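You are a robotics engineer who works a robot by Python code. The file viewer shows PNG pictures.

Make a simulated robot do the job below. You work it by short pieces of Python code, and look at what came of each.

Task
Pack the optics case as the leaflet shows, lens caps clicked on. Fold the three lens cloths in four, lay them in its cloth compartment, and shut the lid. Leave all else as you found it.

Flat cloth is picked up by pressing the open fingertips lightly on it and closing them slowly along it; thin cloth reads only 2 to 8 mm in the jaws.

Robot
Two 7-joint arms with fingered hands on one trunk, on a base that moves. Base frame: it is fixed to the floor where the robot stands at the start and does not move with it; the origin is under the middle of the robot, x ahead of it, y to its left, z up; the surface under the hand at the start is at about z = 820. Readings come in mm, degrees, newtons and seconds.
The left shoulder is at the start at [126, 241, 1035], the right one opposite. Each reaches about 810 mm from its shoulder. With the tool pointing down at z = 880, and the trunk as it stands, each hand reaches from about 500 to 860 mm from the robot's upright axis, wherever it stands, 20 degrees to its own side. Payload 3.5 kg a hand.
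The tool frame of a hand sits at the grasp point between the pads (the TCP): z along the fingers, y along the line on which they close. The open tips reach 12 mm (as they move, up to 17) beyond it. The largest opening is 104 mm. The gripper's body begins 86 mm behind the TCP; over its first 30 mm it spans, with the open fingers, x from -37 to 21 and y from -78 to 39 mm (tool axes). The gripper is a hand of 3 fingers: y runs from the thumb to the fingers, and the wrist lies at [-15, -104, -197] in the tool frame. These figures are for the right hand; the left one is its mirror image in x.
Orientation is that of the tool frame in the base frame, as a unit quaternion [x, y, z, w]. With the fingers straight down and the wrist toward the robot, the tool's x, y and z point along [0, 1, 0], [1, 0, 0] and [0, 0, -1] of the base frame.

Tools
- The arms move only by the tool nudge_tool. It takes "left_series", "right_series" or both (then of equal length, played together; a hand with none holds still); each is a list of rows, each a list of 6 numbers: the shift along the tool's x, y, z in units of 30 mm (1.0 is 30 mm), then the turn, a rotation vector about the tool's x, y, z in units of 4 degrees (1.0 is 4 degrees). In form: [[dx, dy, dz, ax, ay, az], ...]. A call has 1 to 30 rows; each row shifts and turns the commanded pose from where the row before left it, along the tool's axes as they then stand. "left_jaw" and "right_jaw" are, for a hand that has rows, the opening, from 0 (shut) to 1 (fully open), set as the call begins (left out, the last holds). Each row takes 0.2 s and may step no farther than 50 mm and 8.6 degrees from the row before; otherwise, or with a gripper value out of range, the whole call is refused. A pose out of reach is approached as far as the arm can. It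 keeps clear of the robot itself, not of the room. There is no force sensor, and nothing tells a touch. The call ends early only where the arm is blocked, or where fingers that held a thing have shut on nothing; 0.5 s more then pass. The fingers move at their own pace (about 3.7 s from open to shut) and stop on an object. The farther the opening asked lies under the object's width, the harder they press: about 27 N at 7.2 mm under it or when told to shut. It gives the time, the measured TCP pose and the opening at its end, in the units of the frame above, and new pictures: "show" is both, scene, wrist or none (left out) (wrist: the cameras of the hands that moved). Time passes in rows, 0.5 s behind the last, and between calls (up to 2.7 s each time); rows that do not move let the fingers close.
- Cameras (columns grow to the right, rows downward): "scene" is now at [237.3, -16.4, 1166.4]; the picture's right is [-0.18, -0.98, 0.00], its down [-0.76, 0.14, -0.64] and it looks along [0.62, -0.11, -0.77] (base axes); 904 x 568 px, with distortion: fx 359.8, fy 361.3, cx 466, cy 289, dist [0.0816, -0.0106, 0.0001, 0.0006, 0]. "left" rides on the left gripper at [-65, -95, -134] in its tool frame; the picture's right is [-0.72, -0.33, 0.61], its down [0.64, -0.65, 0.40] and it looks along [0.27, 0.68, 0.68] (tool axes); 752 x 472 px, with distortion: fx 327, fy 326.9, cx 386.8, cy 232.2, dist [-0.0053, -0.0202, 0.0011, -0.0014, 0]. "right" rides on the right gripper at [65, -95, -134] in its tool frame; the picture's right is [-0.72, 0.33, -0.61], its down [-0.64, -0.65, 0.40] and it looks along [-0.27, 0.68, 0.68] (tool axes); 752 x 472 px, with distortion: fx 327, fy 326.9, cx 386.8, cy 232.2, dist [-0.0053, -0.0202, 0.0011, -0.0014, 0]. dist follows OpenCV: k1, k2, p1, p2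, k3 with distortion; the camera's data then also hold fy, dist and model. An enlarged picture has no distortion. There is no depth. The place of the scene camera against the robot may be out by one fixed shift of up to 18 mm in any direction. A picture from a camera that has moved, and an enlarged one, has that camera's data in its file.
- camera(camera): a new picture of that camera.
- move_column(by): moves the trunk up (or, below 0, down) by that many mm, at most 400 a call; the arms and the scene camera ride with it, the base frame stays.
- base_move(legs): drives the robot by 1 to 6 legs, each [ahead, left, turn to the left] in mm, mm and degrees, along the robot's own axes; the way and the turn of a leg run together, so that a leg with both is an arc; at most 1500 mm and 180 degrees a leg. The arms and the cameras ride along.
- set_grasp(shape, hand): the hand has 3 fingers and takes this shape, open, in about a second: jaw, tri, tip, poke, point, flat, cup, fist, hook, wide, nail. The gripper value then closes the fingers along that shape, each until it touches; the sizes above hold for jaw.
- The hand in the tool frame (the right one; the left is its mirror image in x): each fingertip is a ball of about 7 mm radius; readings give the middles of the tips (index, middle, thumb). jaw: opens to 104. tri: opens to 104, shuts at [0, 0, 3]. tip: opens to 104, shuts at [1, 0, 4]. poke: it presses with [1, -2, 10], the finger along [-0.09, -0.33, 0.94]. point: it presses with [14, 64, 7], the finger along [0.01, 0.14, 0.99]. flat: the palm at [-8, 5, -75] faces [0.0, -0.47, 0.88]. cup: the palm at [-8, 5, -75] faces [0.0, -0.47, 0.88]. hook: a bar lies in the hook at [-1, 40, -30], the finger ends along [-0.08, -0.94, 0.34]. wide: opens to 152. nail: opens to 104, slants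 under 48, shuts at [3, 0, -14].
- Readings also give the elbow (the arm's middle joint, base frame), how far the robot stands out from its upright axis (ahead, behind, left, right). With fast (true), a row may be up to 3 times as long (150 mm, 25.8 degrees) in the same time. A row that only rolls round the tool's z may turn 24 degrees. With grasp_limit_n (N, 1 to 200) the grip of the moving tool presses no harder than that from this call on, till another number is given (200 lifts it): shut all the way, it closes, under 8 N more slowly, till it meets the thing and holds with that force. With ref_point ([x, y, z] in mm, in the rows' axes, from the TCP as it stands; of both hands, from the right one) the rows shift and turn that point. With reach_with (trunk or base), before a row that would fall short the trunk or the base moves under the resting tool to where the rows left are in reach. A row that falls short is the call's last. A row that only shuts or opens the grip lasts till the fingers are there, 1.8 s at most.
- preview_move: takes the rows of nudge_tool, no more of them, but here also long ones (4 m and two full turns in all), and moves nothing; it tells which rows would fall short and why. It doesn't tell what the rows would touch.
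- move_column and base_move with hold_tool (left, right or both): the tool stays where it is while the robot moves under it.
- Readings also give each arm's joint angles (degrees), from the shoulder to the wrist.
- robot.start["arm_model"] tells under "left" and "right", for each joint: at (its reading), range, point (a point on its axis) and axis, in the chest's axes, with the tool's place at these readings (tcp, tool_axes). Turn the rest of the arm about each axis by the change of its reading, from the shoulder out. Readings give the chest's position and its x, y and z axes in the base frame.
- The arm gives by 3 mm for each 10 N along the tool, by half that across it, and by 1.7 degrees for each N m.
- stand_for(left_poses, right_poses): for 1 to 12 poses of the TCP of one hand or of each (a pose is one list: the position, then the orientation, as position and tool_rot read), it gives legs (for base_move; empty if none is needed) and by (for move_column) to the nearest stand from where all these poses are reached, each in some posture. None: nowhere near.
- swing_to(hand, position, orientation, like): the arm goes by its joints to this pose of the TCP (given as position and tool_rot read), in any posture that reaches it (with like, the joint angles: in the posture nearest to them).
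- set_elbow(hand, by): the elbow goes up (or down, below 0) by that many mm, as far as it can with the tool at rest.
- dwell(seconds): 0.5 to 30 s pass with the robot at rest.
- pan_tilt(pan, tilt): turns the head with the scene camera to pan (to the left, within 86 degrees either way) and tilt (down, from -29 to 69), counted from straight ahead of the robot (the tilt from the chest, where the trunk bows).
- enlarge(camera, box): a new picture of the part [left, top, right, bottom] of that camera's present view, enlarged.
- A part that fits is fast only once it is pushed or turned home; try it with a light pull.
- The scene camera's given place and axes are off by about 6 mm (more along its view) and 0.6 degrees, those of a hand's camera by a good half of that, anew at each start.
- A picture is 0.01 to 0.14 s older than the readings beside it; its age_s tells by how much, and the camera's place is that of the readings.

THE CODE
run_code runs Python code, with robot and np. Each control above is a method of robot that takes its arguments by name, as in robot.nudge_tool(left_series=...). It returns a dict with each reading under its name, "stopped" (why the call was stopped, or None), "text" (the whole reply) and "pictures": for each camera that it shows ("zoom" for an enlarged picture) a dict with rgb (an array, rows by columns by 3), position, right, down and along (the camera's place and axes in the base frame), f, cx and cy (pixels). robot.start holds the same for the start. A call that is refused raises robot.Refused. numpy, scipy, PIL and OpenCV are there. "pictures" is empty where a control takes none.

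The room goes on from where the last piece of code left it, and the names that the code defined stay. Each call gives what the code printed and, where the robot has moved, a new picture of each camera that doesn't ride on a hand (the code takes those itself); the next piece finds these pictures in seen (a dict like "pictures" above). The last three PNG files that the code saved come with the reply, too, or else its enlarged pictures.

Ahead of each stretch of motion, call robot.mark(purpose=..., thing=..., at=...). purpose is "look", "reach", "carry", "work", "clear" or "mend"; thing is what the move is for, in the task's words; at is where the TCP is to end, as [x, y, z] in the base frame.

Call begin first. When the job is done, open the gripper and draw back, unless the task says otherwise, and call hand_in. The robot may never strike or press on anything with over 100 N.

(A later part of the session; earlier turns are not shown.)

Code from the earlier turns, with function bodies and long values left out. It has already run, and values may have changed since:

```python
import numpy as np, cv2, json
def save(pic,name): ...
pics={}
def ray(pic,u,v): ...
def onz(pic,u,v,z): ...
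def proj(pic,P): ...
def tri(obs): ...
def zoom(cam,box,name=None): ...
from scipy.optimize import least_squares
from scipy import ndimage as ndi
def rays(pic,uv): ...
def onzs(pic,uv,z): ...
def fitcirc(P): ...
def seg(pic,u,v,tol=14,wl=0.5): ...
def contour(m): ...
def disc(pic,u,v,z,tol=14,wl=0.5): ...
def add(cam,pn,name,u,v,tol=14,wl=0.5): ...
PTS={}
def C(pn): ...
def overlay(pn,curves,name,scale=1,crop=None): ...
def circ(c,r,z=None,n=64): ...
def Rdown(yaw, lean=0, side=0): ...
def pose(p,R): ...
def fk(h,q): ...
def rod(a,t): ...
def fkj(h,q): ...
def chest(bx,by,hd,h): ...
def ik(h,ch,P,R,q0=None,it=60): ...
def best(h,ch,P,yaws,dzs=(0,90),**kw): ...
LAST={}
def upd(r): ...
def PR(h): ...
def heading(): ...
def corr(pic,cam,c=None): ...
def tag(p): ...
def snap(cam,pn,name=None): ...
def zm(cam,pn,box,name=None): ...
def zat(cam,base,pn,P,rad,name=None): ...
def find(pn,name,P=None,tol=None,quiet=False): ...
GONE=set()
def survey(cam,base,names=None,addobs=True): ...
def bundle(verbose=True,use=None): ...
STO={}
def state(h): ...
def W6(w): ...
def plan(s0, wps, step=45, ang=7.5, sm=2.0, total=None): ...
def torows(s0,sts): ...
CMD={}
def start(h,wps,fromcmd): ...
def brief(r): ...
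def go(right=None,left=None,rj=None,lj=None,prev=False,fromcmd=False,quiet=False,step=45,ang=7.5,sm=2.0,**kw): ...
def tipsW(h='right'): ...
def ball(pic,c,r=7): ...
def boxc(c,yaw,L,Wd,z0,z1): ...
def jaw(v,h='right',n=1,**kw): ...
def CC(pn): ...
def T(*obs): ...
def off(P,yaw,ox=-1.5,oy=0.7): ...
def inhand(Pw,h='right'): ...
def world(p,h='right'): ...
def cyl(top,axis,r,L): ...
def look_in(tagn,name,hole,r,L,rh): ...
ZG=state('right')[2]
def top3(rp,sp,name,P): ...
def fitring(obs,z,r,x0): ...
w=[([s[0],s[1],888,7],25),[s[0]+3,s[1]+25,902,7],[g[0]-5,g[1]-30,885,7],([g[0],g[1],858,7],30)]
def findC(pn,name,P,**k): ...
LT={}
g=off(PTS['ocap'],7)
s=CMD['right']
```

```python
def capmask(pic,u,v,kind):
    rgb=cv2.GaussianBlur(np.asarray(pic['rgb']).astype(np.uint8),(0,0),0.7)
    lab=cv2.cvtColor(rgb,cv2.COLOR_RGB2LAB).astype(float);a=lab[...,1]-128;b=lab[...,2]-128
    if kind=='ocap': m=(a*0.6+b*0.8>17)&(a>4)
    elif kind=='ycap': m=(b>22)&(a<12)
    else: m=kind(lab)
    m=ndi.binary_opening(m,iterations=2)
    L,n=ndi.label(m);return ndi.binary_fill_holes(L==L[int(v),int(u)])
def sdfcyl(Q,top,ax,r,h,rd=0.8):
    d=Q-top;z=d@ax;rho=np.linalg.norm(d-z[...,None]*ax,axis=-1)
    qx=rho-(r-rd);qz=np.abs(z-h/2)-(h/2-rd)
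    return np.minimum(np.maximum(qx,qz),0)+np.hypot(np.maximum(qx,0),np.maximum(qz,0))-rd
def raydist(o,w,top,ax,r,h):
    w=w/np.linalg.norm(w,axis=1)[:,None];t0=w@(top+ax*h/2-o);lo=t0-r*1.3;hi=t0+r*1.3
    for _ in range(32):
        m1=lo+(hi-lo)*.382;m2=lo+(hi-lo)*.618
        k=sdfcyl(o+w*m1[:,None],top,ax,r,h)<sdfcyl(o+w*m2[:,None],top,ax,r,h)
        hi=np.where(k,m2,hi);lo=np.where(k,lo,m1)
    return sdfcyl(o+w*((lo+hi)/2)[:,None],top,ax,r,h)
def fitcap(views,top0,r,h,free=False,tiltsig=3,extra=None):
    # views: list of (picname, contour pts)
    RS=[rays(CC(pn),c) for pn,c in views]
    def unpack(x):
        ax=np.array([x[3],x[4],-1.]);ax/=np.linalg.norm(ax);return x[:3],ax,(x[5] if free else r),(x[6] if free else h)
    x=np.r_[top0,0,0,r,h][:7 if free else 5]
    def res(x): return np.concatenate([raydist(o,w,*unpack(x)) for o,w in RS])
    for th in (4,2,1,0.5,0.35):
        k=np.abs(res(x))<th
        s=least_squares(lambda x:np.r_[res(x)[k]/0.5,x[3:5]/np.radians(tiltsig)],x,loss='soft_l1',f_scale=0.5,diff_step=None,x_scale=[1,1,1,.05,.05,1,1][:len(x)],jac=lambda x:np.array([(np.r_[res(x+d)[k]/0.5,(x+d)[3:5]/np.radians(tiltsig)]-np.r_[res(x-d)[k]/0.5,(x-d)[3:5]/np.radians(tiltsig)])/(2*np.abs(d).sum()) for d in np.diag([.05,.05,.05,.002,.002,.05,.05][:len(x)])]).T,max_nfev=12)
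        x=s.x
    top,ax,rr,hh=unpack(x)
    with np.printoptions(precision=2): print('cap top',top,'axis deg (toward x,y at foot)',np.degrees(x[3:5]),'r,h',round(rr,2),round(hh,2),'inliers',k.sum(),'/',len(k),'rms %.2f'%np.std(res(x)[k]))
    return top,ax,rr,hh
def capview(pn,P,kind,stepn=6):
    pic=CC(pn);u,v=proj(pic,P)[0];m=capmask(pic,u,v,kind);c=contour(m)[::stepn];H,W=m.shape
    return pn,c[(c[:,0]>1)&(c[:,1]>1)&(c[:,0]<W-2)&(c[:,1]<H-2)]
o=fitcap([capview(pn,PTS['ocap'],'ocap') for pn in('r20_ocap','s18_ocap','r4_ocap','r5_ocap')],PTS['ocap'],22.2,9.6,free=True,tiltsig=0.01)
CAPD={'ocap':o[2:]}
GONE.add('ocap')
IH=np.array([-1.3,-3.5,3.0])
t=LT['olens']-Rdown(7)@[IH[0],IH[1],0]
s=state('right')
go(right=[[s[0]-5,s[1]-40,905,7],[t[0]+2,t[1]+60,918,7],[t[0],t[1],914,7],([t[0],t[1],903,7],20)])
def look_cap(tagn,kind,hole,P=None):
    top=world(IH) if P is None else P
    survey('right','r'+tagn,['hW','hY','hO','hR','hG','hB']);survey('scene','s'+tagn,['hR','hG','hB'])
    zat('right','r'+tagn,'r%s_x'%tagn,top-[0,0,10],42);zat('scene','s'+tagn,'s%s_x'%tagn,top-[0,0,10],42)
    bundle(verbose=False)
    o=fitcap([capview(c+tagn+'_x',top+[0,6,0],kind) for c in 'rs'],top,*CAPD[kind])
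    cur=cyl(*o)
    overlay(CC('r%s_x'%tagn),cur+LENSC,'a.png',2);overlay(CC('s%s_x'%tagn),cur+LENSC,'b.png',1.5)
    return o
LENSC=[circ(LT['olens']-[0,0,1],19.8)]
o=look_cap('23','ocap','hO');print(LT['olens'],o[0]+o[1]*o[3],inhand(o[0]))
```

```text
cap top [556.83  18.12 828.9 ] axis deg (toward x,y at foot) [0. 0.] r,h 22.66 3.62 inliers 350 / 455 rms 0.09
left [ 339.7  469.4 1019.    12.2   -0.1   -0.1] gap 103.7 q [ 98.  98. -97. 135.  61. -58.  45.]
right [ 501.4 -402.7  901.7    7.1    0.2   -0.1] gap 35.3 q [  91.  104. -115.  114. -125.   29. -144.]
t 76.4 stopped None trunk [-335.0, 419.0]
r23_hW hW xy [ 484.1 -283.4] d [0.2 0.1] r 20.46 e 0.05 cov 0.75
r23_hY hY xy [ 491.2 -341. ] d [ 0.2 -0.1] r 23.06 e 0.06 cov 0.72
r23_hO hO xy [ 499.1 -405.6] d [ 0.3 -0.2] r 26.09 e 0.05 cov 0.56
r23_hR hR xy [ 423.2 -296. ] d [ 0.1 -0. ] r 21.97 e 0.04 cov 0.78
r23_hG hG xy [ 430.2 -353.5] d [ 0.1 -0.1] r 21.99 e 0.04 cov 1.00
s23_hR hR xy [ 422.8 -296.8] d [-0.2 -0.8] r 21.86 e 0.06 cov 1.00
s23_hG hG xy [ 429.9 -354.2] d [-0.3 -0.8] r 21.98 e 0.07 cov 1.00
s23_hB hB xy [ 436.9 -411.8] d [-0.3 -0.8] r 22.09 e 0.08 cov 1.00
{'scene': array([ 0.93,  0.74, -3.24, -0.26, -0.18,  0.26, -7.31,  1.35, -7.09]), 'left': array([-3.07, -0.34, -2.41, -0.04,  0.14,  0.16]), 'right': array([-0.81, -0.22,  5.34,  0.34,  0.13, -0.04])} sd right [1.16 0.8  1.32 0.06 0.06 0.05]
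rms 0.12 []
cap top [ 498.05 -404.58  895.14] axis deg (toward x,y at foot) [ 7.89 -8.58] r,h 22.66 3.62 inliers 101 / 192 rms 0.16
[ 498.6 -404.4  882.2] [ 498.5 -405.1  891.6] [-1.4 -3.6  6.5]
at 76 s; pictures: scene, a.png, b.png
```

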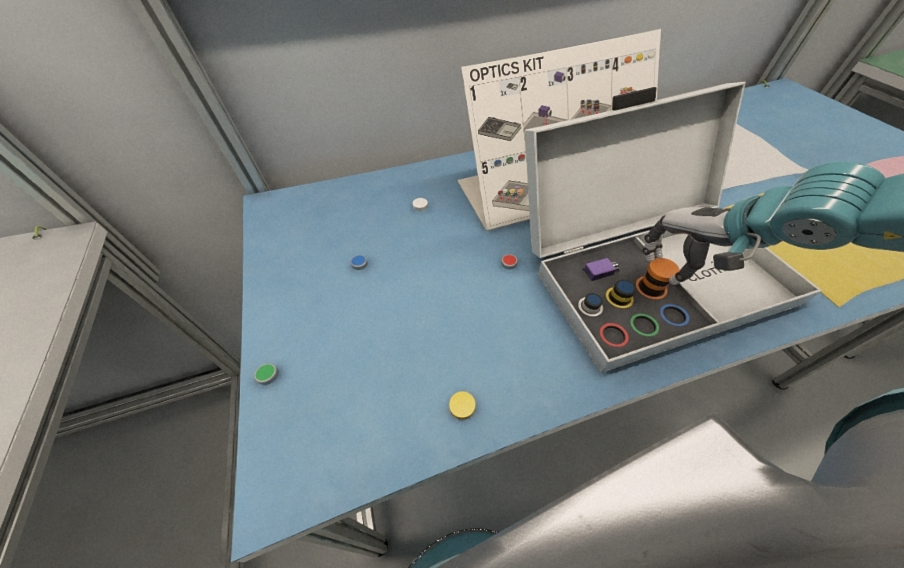

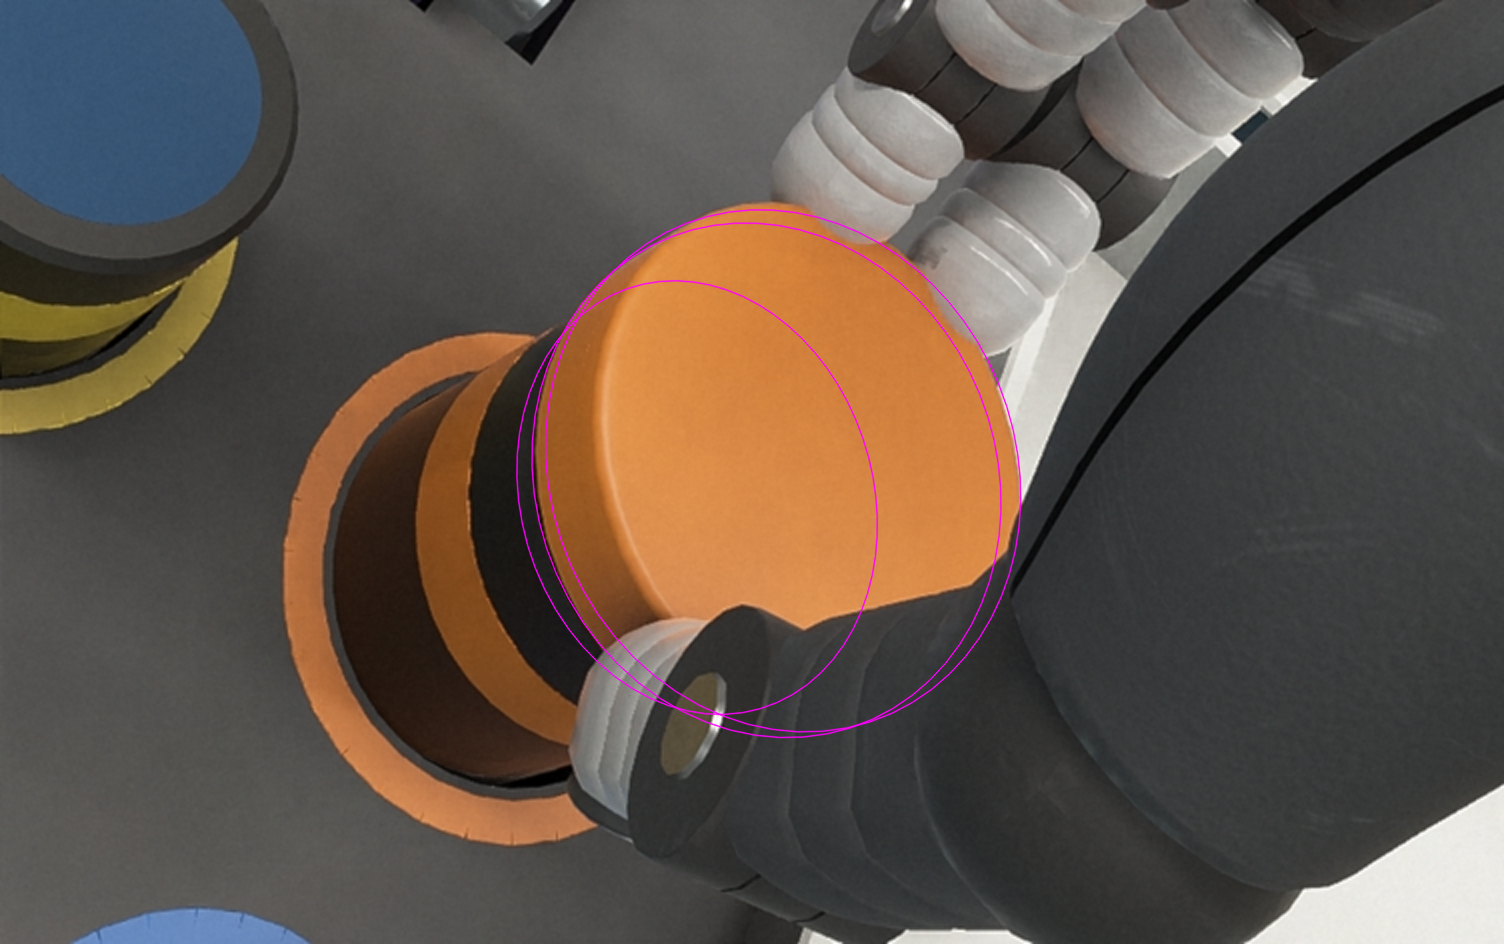

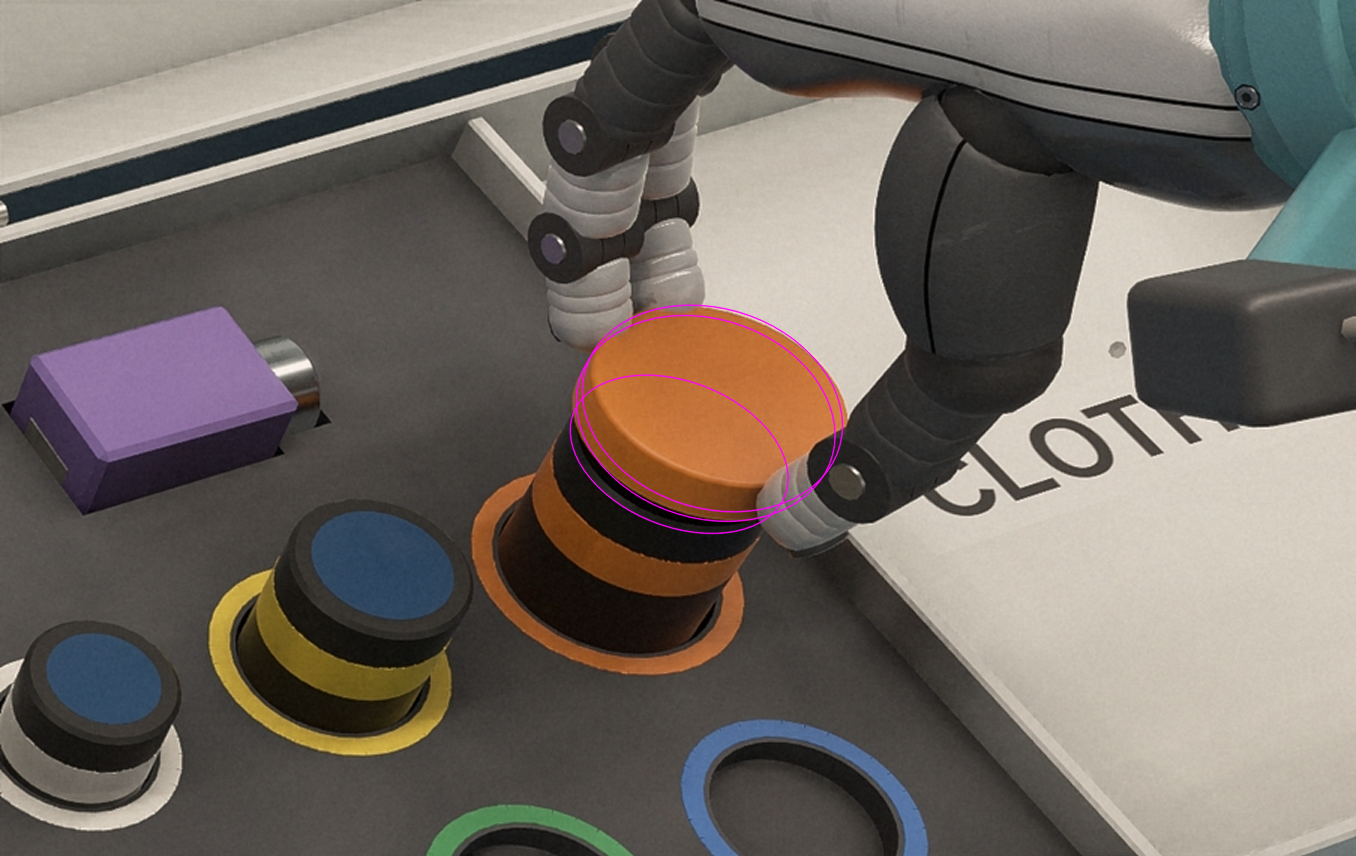

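```python
top=world(IH)
V=[capview(c+'23_x',top+[0,6,0],'ocap',4) for c in 'rs']
o=fitcap(V,top-[0,0,1],22.4,9.5,free=True)
o=fitcap(V,top-[0,0,1],22.4,9.5)
cur=cyl(*o)
overlay(CC('r23_x'),cur+LENSC,'a.png',2);overlay(CC('s23_x'),cur+LENSC,'b.png',1.5)
print(LT['olens'],o[0]+o[1]*o[3],inhand(o[0]),LAST['right_fingertips'])
```

```text
cap top [ 498.75 -405.34  898.28] axis deg (toward x,y at foot) [-0.74 -0.46] r,h 22.66 10.92 inliers 185 / 287 rms 0.09
cap top [ 498.37 -404.67  897.96] axis deg (toward x,y at foot) [ 1.73 -3.  ] r,h 22.4 9.5 inliers 185 / 287 rms 0.14
[ 498.6 -404.4  882.2] [ 498.7 -405.2  888.5] [-1.6 -3.3  3.7] [[6.5, 21.5, 4.4], [-11.2, 22.3, 4.6], [-1.0, -30.6, 2.7]]
at 76 s; pictures: a.png, b.png
```

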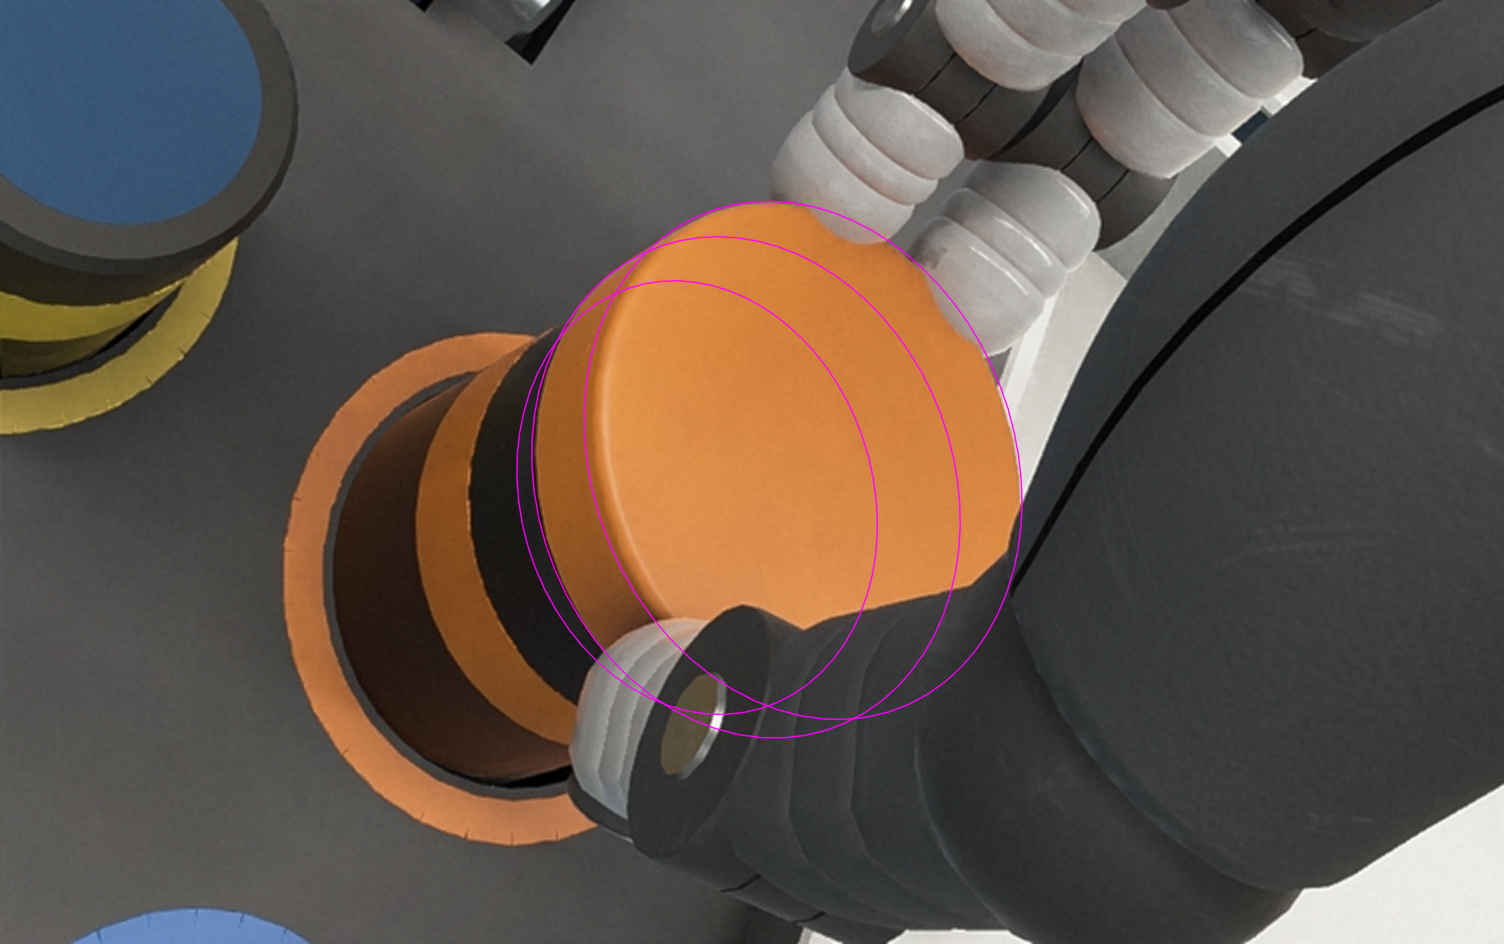

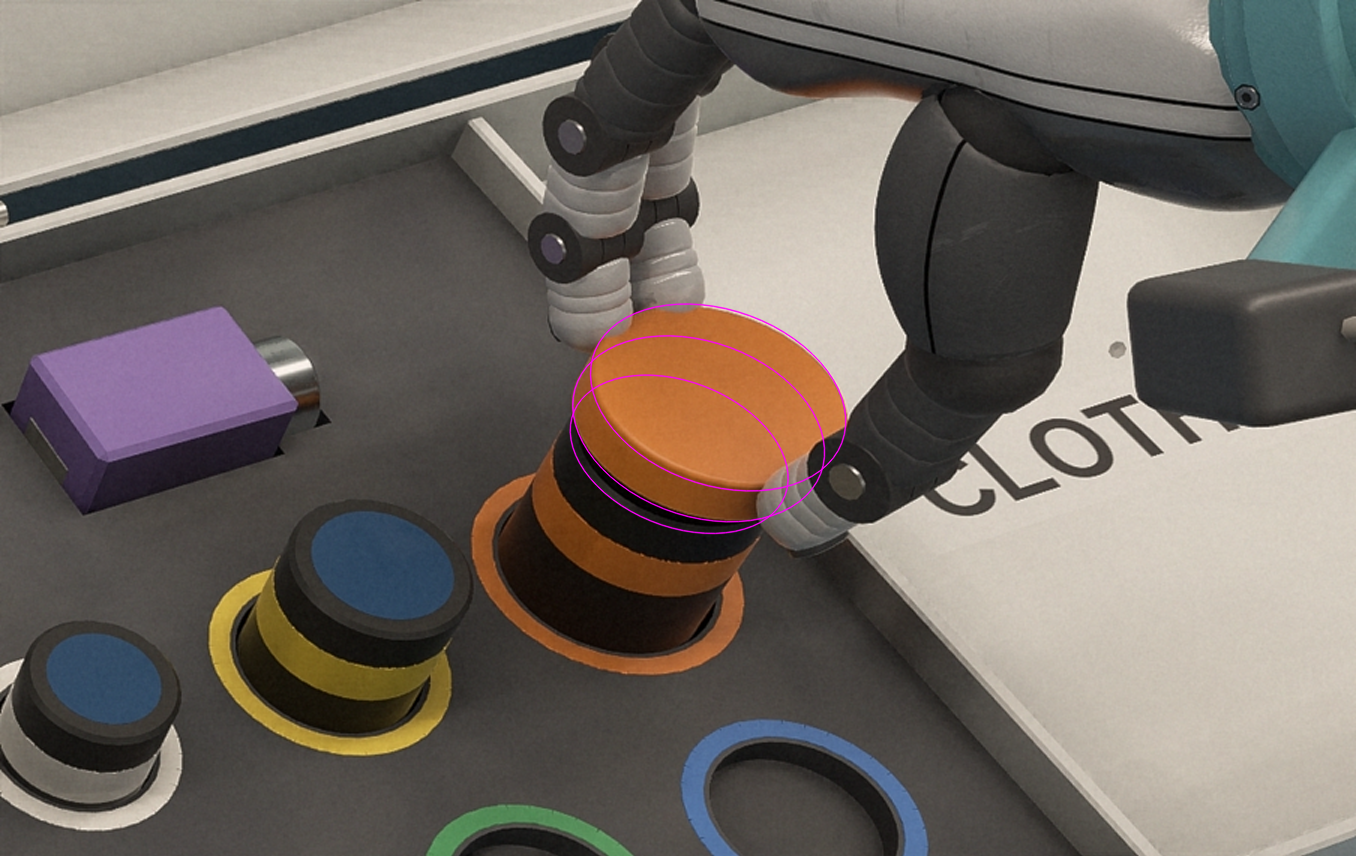

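```python
CAPD['ocap']=(22.66,10.9)
IH=inhand([498.75,-405.34,898.28])
robot.mark(purpose='work',thing='orange lens cap',at=[501,-402,885])
s=state('right')
go(right=[[s[0]-0.1,s[1]+0.9,898,7],[s[0]-0.1,s[1]+0.9,887,7]],step=4)
print(LAST['right_fingertips'])
def cap_now(tagn,kind,top=None,free=False):
    top=world(IH) if top is None else top
    snap('right','r'+tagn);snap('scene','s'+tagn)
    zat('right','r'+tagn,'r%s_x'%tagn,top-[0,0,10],42,'a.png');zat('scene','s'+tagn,'s%s_x'%tagn,top-[0,0,10],42,'b.png')
    STO['s'+tagn]=STO[[k for k in sorted(STO,key=lambda k:int(k[1:])) if k[0]=='s'][-1]]
    return fitcap([capview(c+tagn+'_x',top+[0,6,0],kind,4) for c in 'rs'],top,*CAPD[kind],free=free)
o=cap_now('24','ocap');print(inhand(o[0]))
```

```text
left [ 339.4  469.5 1019.    12.2   -0.1   -0.1] gap 103.7 q [ 98.  98. -97. 135.  61. -58.  45.]
right [ 501.9 -401.5  890.     6.6   -0.1    0.1] gap 35.5 q [  91.  102. -117.  113. -128.   28. -141.]
t 77.8 stopped None trunk [-335.0, 419.0]
[[6.5, 21.5, 4.4], [-10.5, 22.0, 4.5], [-1.0, -30.6, 2.7]]
cap top [ 495.65 -401.22  887.74] axis deg (toward x,y at foot) [ 7.45 -6.25] r,h 22.66 10.9 inliers 82 / 536 rms 0.20
[ 1.  -6.2  2.3]
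at 78 s; pictures: scene, a.png, b.png
```

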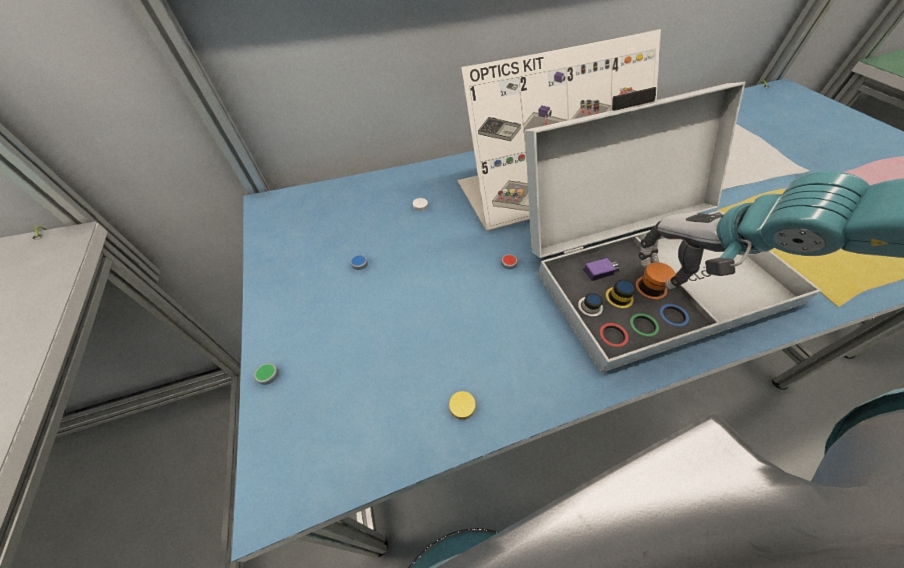

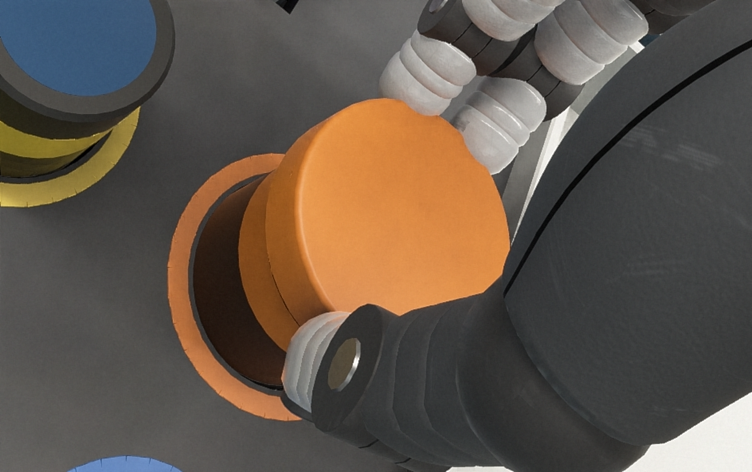

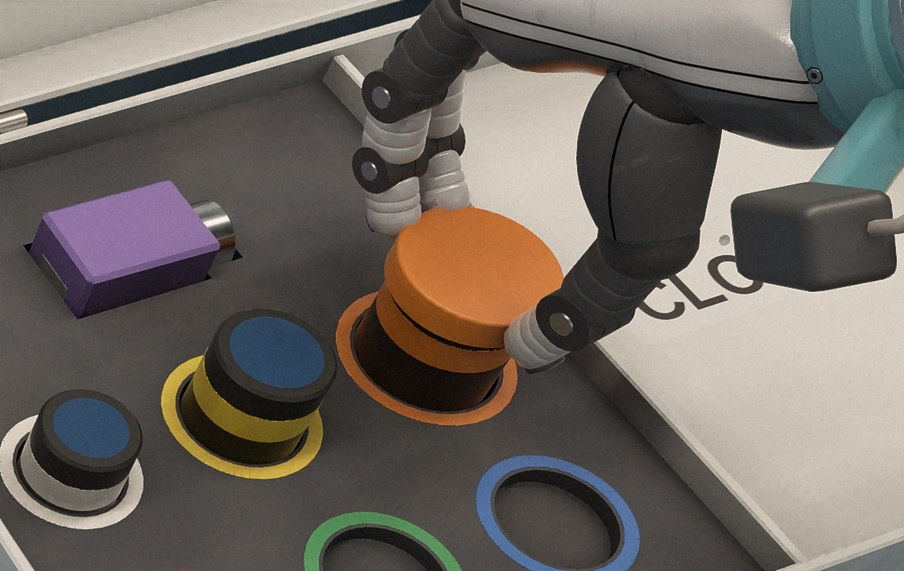

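```python
s=CMD['right'].copy()
go(right=[[s[0],s[1],882,7]],step=2,sm=1,fromcmd=True)
print(LAST['right_fingertips'])
snap('right','r25');snap('scene','s25');top=world(IH)
zat('right','r25','r25_x',top-[0,0,10],42,'a.png');zat('scene','s25','s25_x',top-[0,0,10],42,'b.png');
```

```text
left [ 339.1  469.7 1018.8   12.2   -0.1   -0.1] gap 103.7 q [ 98.  98. -97. 135.  61. -58.  45.]
right [ 502.2 -401.3  887.6    6.6    0.2   -0. ] gap 35.9 q [  91.  102. -118.  113. -130.   27. -140.]
t 78.8 stopped None trunk [-335.0, 419.0]
[[6.7, 21.3, 3.9], [-11.5, 22.6, 3.6], [-1.0, -30.6, 2.7]]
at 79 s; pictures: scene, a.png, b.png
```

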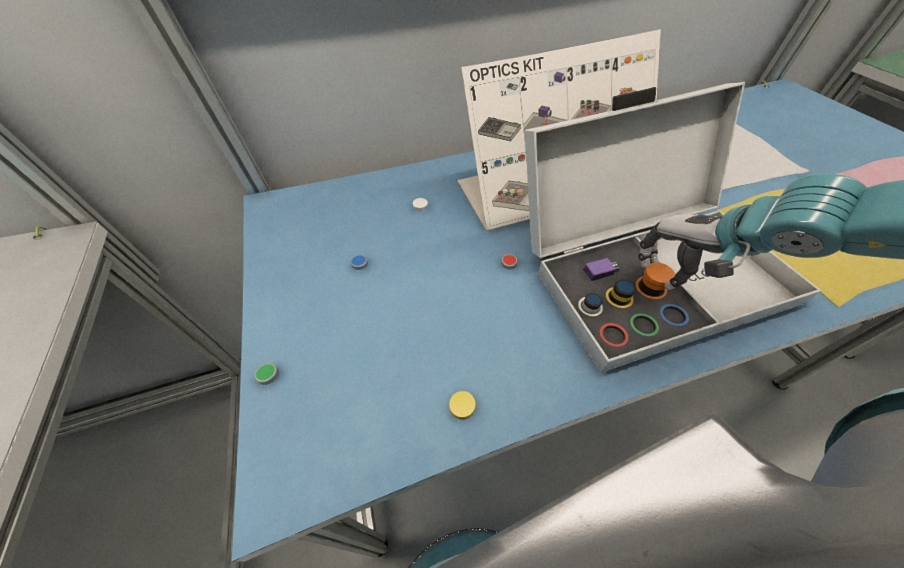

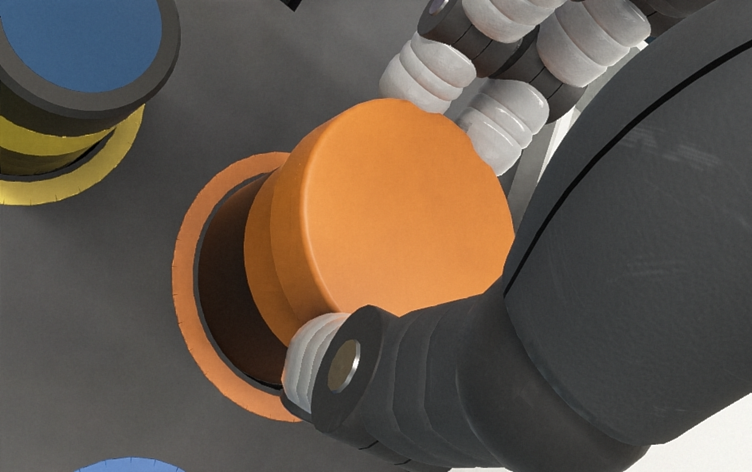

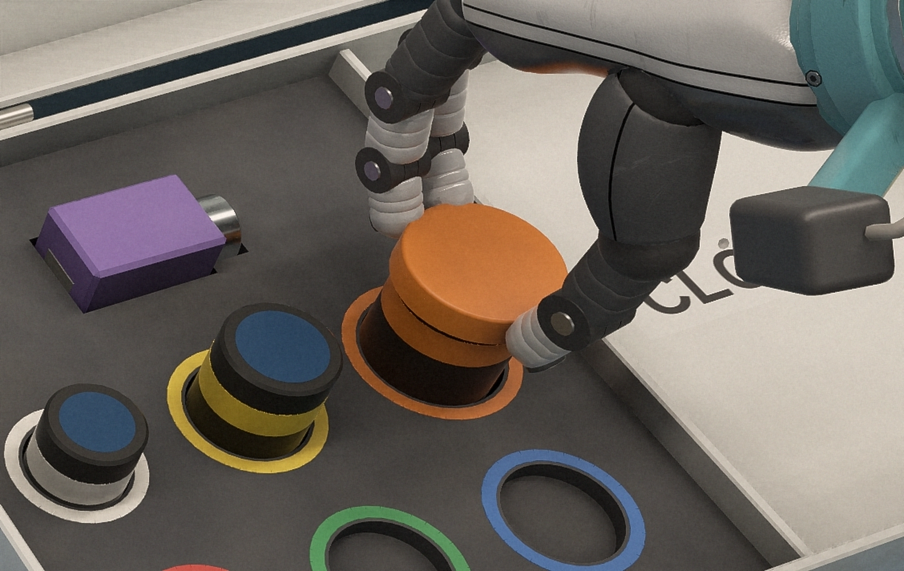

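```python
def edgefit(pns,top0,r,h,rng=(2.5,1.2,0.7),tiltsig=2,verbose=True,fixh=True):
    # silhouette edges of a short cylinder: far arc of top rim, near arc of bottom rim
    x=np.r_[top0,0,0,h]
    ims={pn:cv2.GaussianBlur(np.asarray(pics[pn]['rgb']).astype(np.float32),(0,0),0.8) for pn in pns}
    cs={pn:CC(pn) for pn in pns}
    th=np.linspace(0,2*np.pi,120,endpoint=False)
    def pts(x,t,bot,dr=0):
        ax=np.array([x[3],x[4],-1.]);ax/=np.linalg.norm(ax);a=np.cross([0,1,0],-ax);a/=np.linalg.norm(a);b=np.cross(-ax,a)
        rr=np.where(bot,r,r-0.35)+dr;zz=np.where(bot,x[5],0.35)
        return x[:3]+rr[:,None]*(np.cos(t)[:,None]*a+np.sin(t)[:,None]*b)+zz[:,None]*ax
    for rg in rng:
        D=[]
        for pn in pns:
            pic=cs[pn];d=pic['position'][:2]-x[:2];az=np.arctan2(d[1],d[0]);cc=np.cos(th-az)
            k=np.abs(cc)>0.3;t=th[k];bot=cc[k]>0
            uv=proj(pic,pts(x,t,bot));tg=proj(pic,pts(x,t+.01,bot))-uv;tg/=np.linalg.norm(tg,axis=1)[:,None];n=np.c_[tg[:,1],-tg[:,0]]
            n*=np.sign(((proj(pic,pts(x,t,bot,1))-uv)*n).sum(1))[:,None]
            ppm=pic['f']/((x[:3]-pic['position'])@pic['along']);ss=np.arange(-rg*ppm,rg*ppm+.01,0.25)
            Q=uv[:,None]+n[:,None]*ss[None,:,None]
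            V=np.stack([ndi.map_coordinates(ims[pn][...,c],[Q[...,1],Q[...,0]],order=1,mode='nearest') for c in range(3)],-1)
            G=np.linalg.norm(np.gradient(V,0.25,axis=1),axis=2);j=G.argmax(1);g=G.max(1)
            ok=(g>5)&(j>0)&(j<len(ss)-1)
            D.append((pic,t[ok],bot[ok],(uv+n*ss[j][:,None])[ok],n[ok],ppm))
        def res(x): return np.concatenate([((proj(p,pts(x,t,b))-e)*n).sum(1)/ppm for p,t,b,e,n,ppm in D])
        s=least_squares(lambda x:np.r_[res(x)/0.4,x[3:5]/np.radians(tiltsig),(x[5]-h)/(0.02 if fixh else 2)],x,loss='cauchy',f_scale=0.4,x_scale=[1,1,1,.05,.05,1]);x=s.x
    e=res(x);ax=np.array([x[3],x[4],-1.]);ax/=np.linalg.norm(ax)
    if verbose:
        with np.printoptions(precision=2): print(pns,'top',x[:3],'tilt',np.degrees(x[3:5]),'h %.2f'%x[5],'inl',(np.abs(e)<0.2).sum(),'/',len(e))
    return x[:3],ax,r,x[5]
STO['s25']=STO['s24']
edgefit(['r20_ocap','s18_ocap','r4_ocap','r5_ocap'],PTS['ocap'],22.5,10,fixh=False)
edgefit(['r23_x','s23_x'],[498.75,-405.3,898.3],22.5,10,fixh=False)
o4=edgefit(['r24_x','s24_x'],[498.7,-404.4,886.5],22.5,10,fixh=False)
o5=edgefit(['r25_x','s25_x'],[498.7,-404.4,885.5],22.5,10,fixh=False)
overlay(CC('r25_x'),cyl(*o5),'a.png',2);overlay(CC('s25_x'),cyl(*o5),'b.png',2,[250,150,700,450])
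```

```text
['r20_ocap', 's18_ocap', 'r4_ocap', 'r5_ocap'] top [557.24  17.99 830.25] tilt [-3.08  1.09] h 12.42 inl 346 / 370
['r23_x', 's23_x'] top [ 498.8  -405.41  898.75] tilt [-1.08  0.05] h 11.25 inl 133 / 153
['r24_x', 's24_x'] top [ 499.26 -404.4   887.27] tilt [-0.76  0.58] h 11.24 inl 118 / 151
['r25_x', 's25_x'] top [ 499.34 -404.9   886.01] tilt [-0.48  1.16] h 11.45 inl 118 / 148
at 79 s; pictures: a.png, b.png
```

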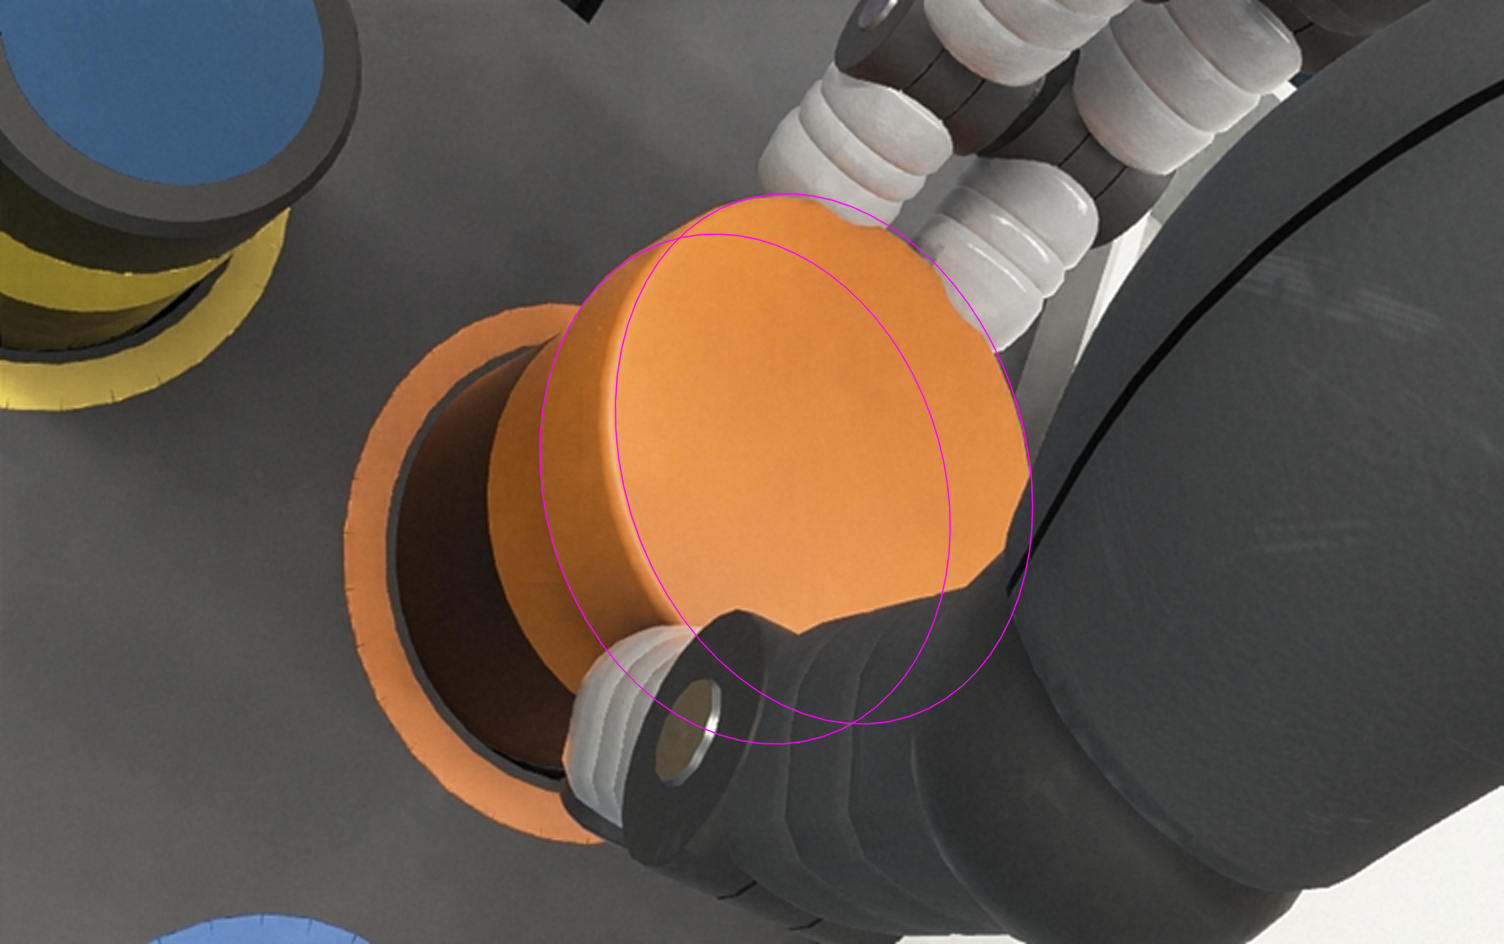

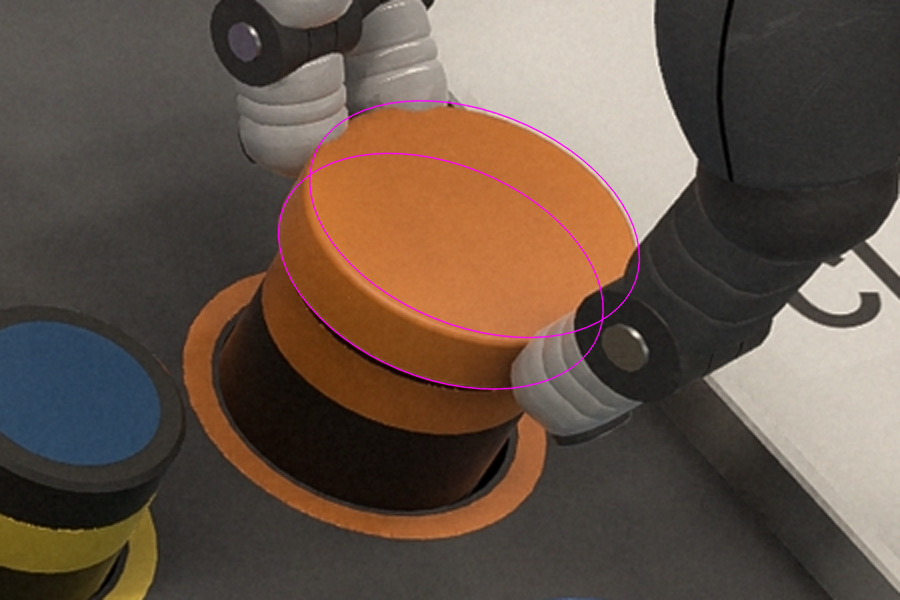

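```python
s=CMD['right'].copy()
go(right=[[s[0],s[1],877,7]],step=2,sm=1,fromcmd=True)
print(LAST['right_fingertips'])
def cap_now(tagn,top,r,h=11.25):
    snap('right','r'+tagn);snap('scene','s'+tagn);top=np.array(top,float)
    zat('right','r'+tagn,'r%s_x'%tagn,top-[0,0,10],42,'a.png');zat('scene','s'+tagn,'s%s_x'%tagn,top-[0,0,10],42,'b.png')
    STO['s'+tagn]=STO[[k for k in sorted(STO,key=lambda k:int(k[1:])) if k[0]=='s'][-1]]
    return edgefit(['r%s_x'%tagn,'s%s_x'%tagn],top,r,h)
o=cap_now('26',[499.2,-404.8,885],22.5)
```

```text
left [ 338.7  470.  1018.9   12.2   -0.1   -0.1] gap 103.7 q [ 98.  98. -97. 135.  61. -58.  45.]
right [ 502.8 -400.8  884.8    6.6    0.3   -0. ] gap 37.0 q [  91.  101. -118.  112. -131.   26. -138.]
t 79.9 stopped None trunk [-335.0, 419.0]
[[6.2, 19.9, 2.8], [-11.1, 20.7, 2.4], [-1.0, -30.6, 2.7]]
['r26_x', 's26_x'] top [ 499.06 -404.38  886.39] tilt [-0.55  0.84] h 11.25 inl 128 / 149
at 80 s; pictures: scene, a.png, b.png
```

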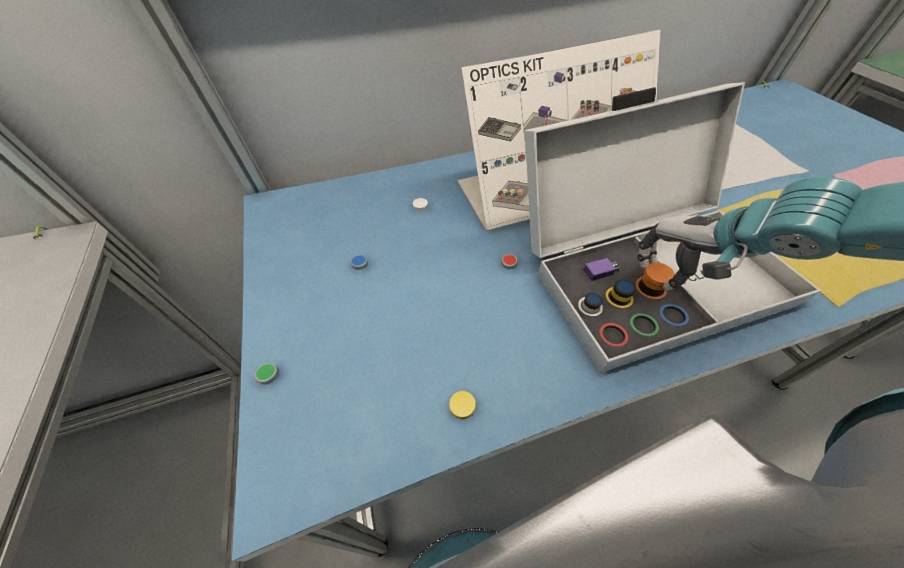

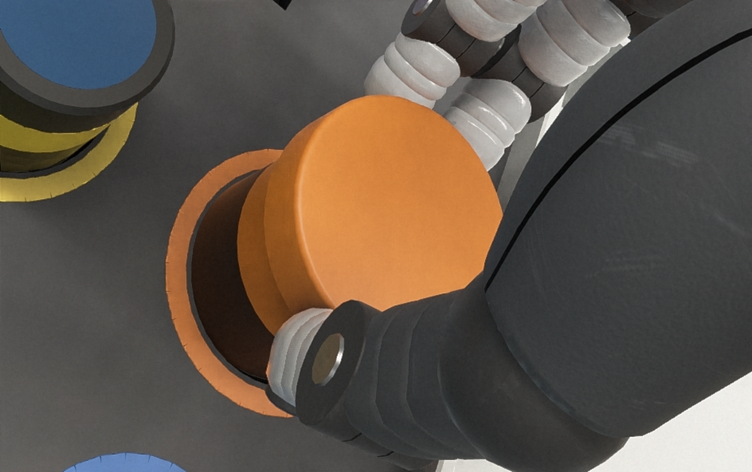

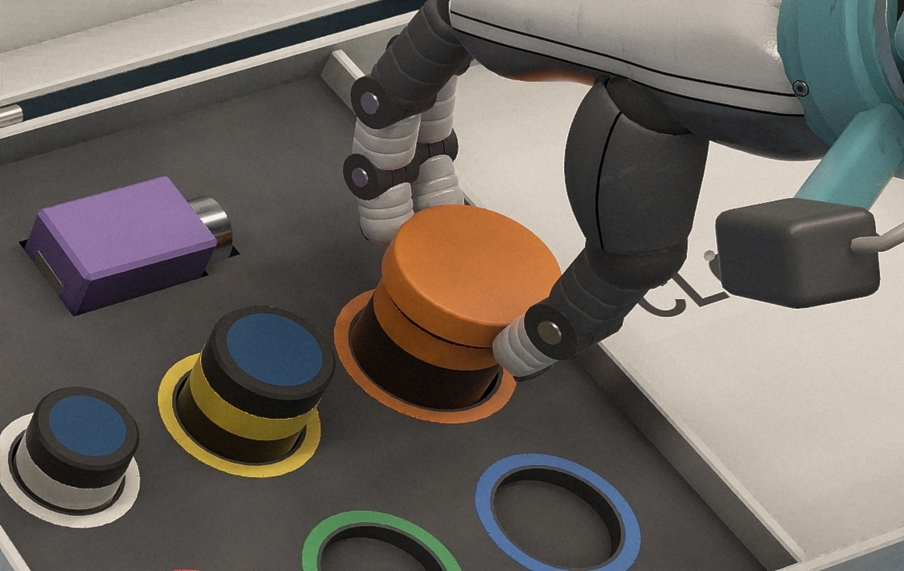

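```python
s=CMD['right'].copy()
go(right=[[s[0],s[1],891.5,7]],step=6,sm=1,fromcmd=True)
o=cap_now('27',[499.2,-404.8,891],22.5)
```

```text
left [ 339.8  469.3 1019.2   12.2   -0.1   -0.1] gap 103.7 q [ 98.  98. -97. 135.  61. -58.  45.]
right [ 501.4 -402.   891.5    6.6   -0.2    0.1] gap 36.3 q [  90.  102. -116.  114. -128.   28. -141.]
t 81.0 stopped None trunk [-335.0, 419.0]
['r27_x', 's27_x'] top [ 498.43 -405.15  889.66] tilt [-0.74  0.53] h 11.25 inl 120 / 150
at 81 s; pictures: scene, a.png, b.png
```

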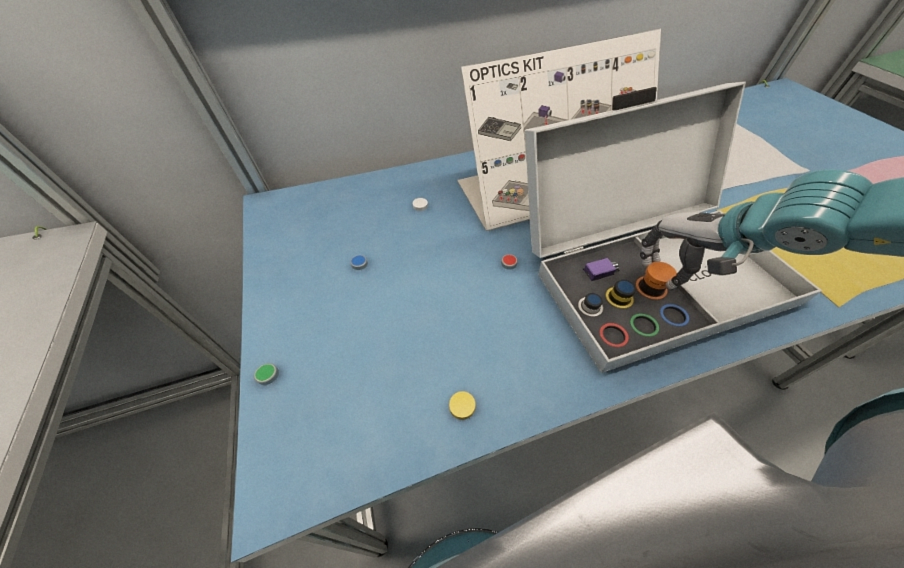

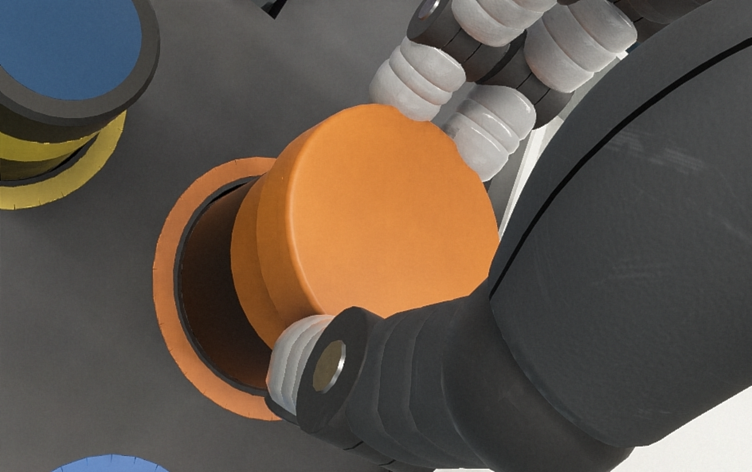

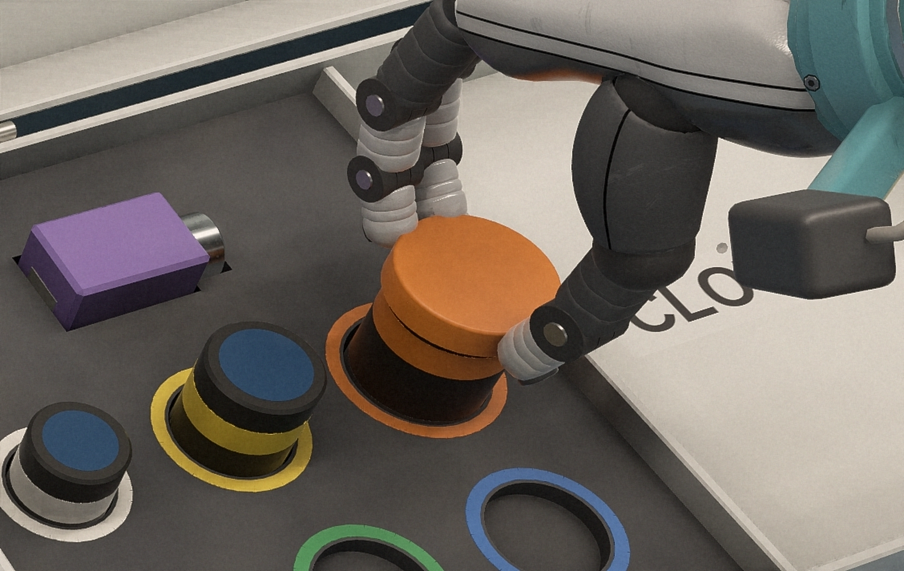

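```python
s=CMD['right'].copy()
go(right=[[s[0],s[1]+0.3,887,7]],step=5,sm=1,fromcmd=True)
robot.mark(purpose='clear',thing='orange lens cap',at=[501,-402,915])
jaw(0.52)
s=state('right')
for yw in (60,75,90):
    g=off(PTS['ycap'],yw)
    w=[([s[0],s[1],912,7],20),[s[0]-5,s[1]+25,922,10],[g[0]+15,g[1]-60,905,yw-10],([g[0],g[1],860,yw],30),[g[0],g[1],831,yw]]
    go(right=w,prev=True)
```

```text
left [ 339.6  469.4 1019.1   12.2   -0.1   -0.1] gap 103.7 q [ 98.  98. -97. 135.  61. -58.  45.]
right [ 501.7 -401.   888.     6.6   -0.1    0.1] gap 35.5 q [  90.  102. -117.  113. -129.   28. -140.]
t 81.7 stopped None trunk [-335.0, 419.0]
gap 54.0 tips [[5.5, 34.3, 5.2], [-11.0, 34.0, 3.8], [0.5, -36.1, 3.3]] [ 501.6 -401.   887.5    6.6   -0.2    0.1] t 83.0 None
14 rows: right hand would fall short: row 9 (row 9: joint 4 at its end (1 is at the shoulder); short by 23.0 mm and 3.0 degrees; another posture of the arm reaches the last pose; with reach_with the robot looks for a place from which the rows are in reach)
right fingertips at the last pose, as now bent (base frame): [[380.0, 3.0, 827.0], [395.0, -5.0, 827.0], [350.0, -60.0, 828.0]]
15 rows: every row is in reach
right fingertips at the last pose, as now bent (base frame): [[371.0, 5.0, 827.0], [387.0, 0.0, 827.0], [358.0, -64.0, 828.0]]
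17 rows: every row is in reach
right fingertips at the last pose, as now bent (base frame): [[362.0, 4.0, 827.0], [379.0, 4.0, 827.0], [368.0, -66.0, 828.0]]
at 83 s; pictures: scene
```

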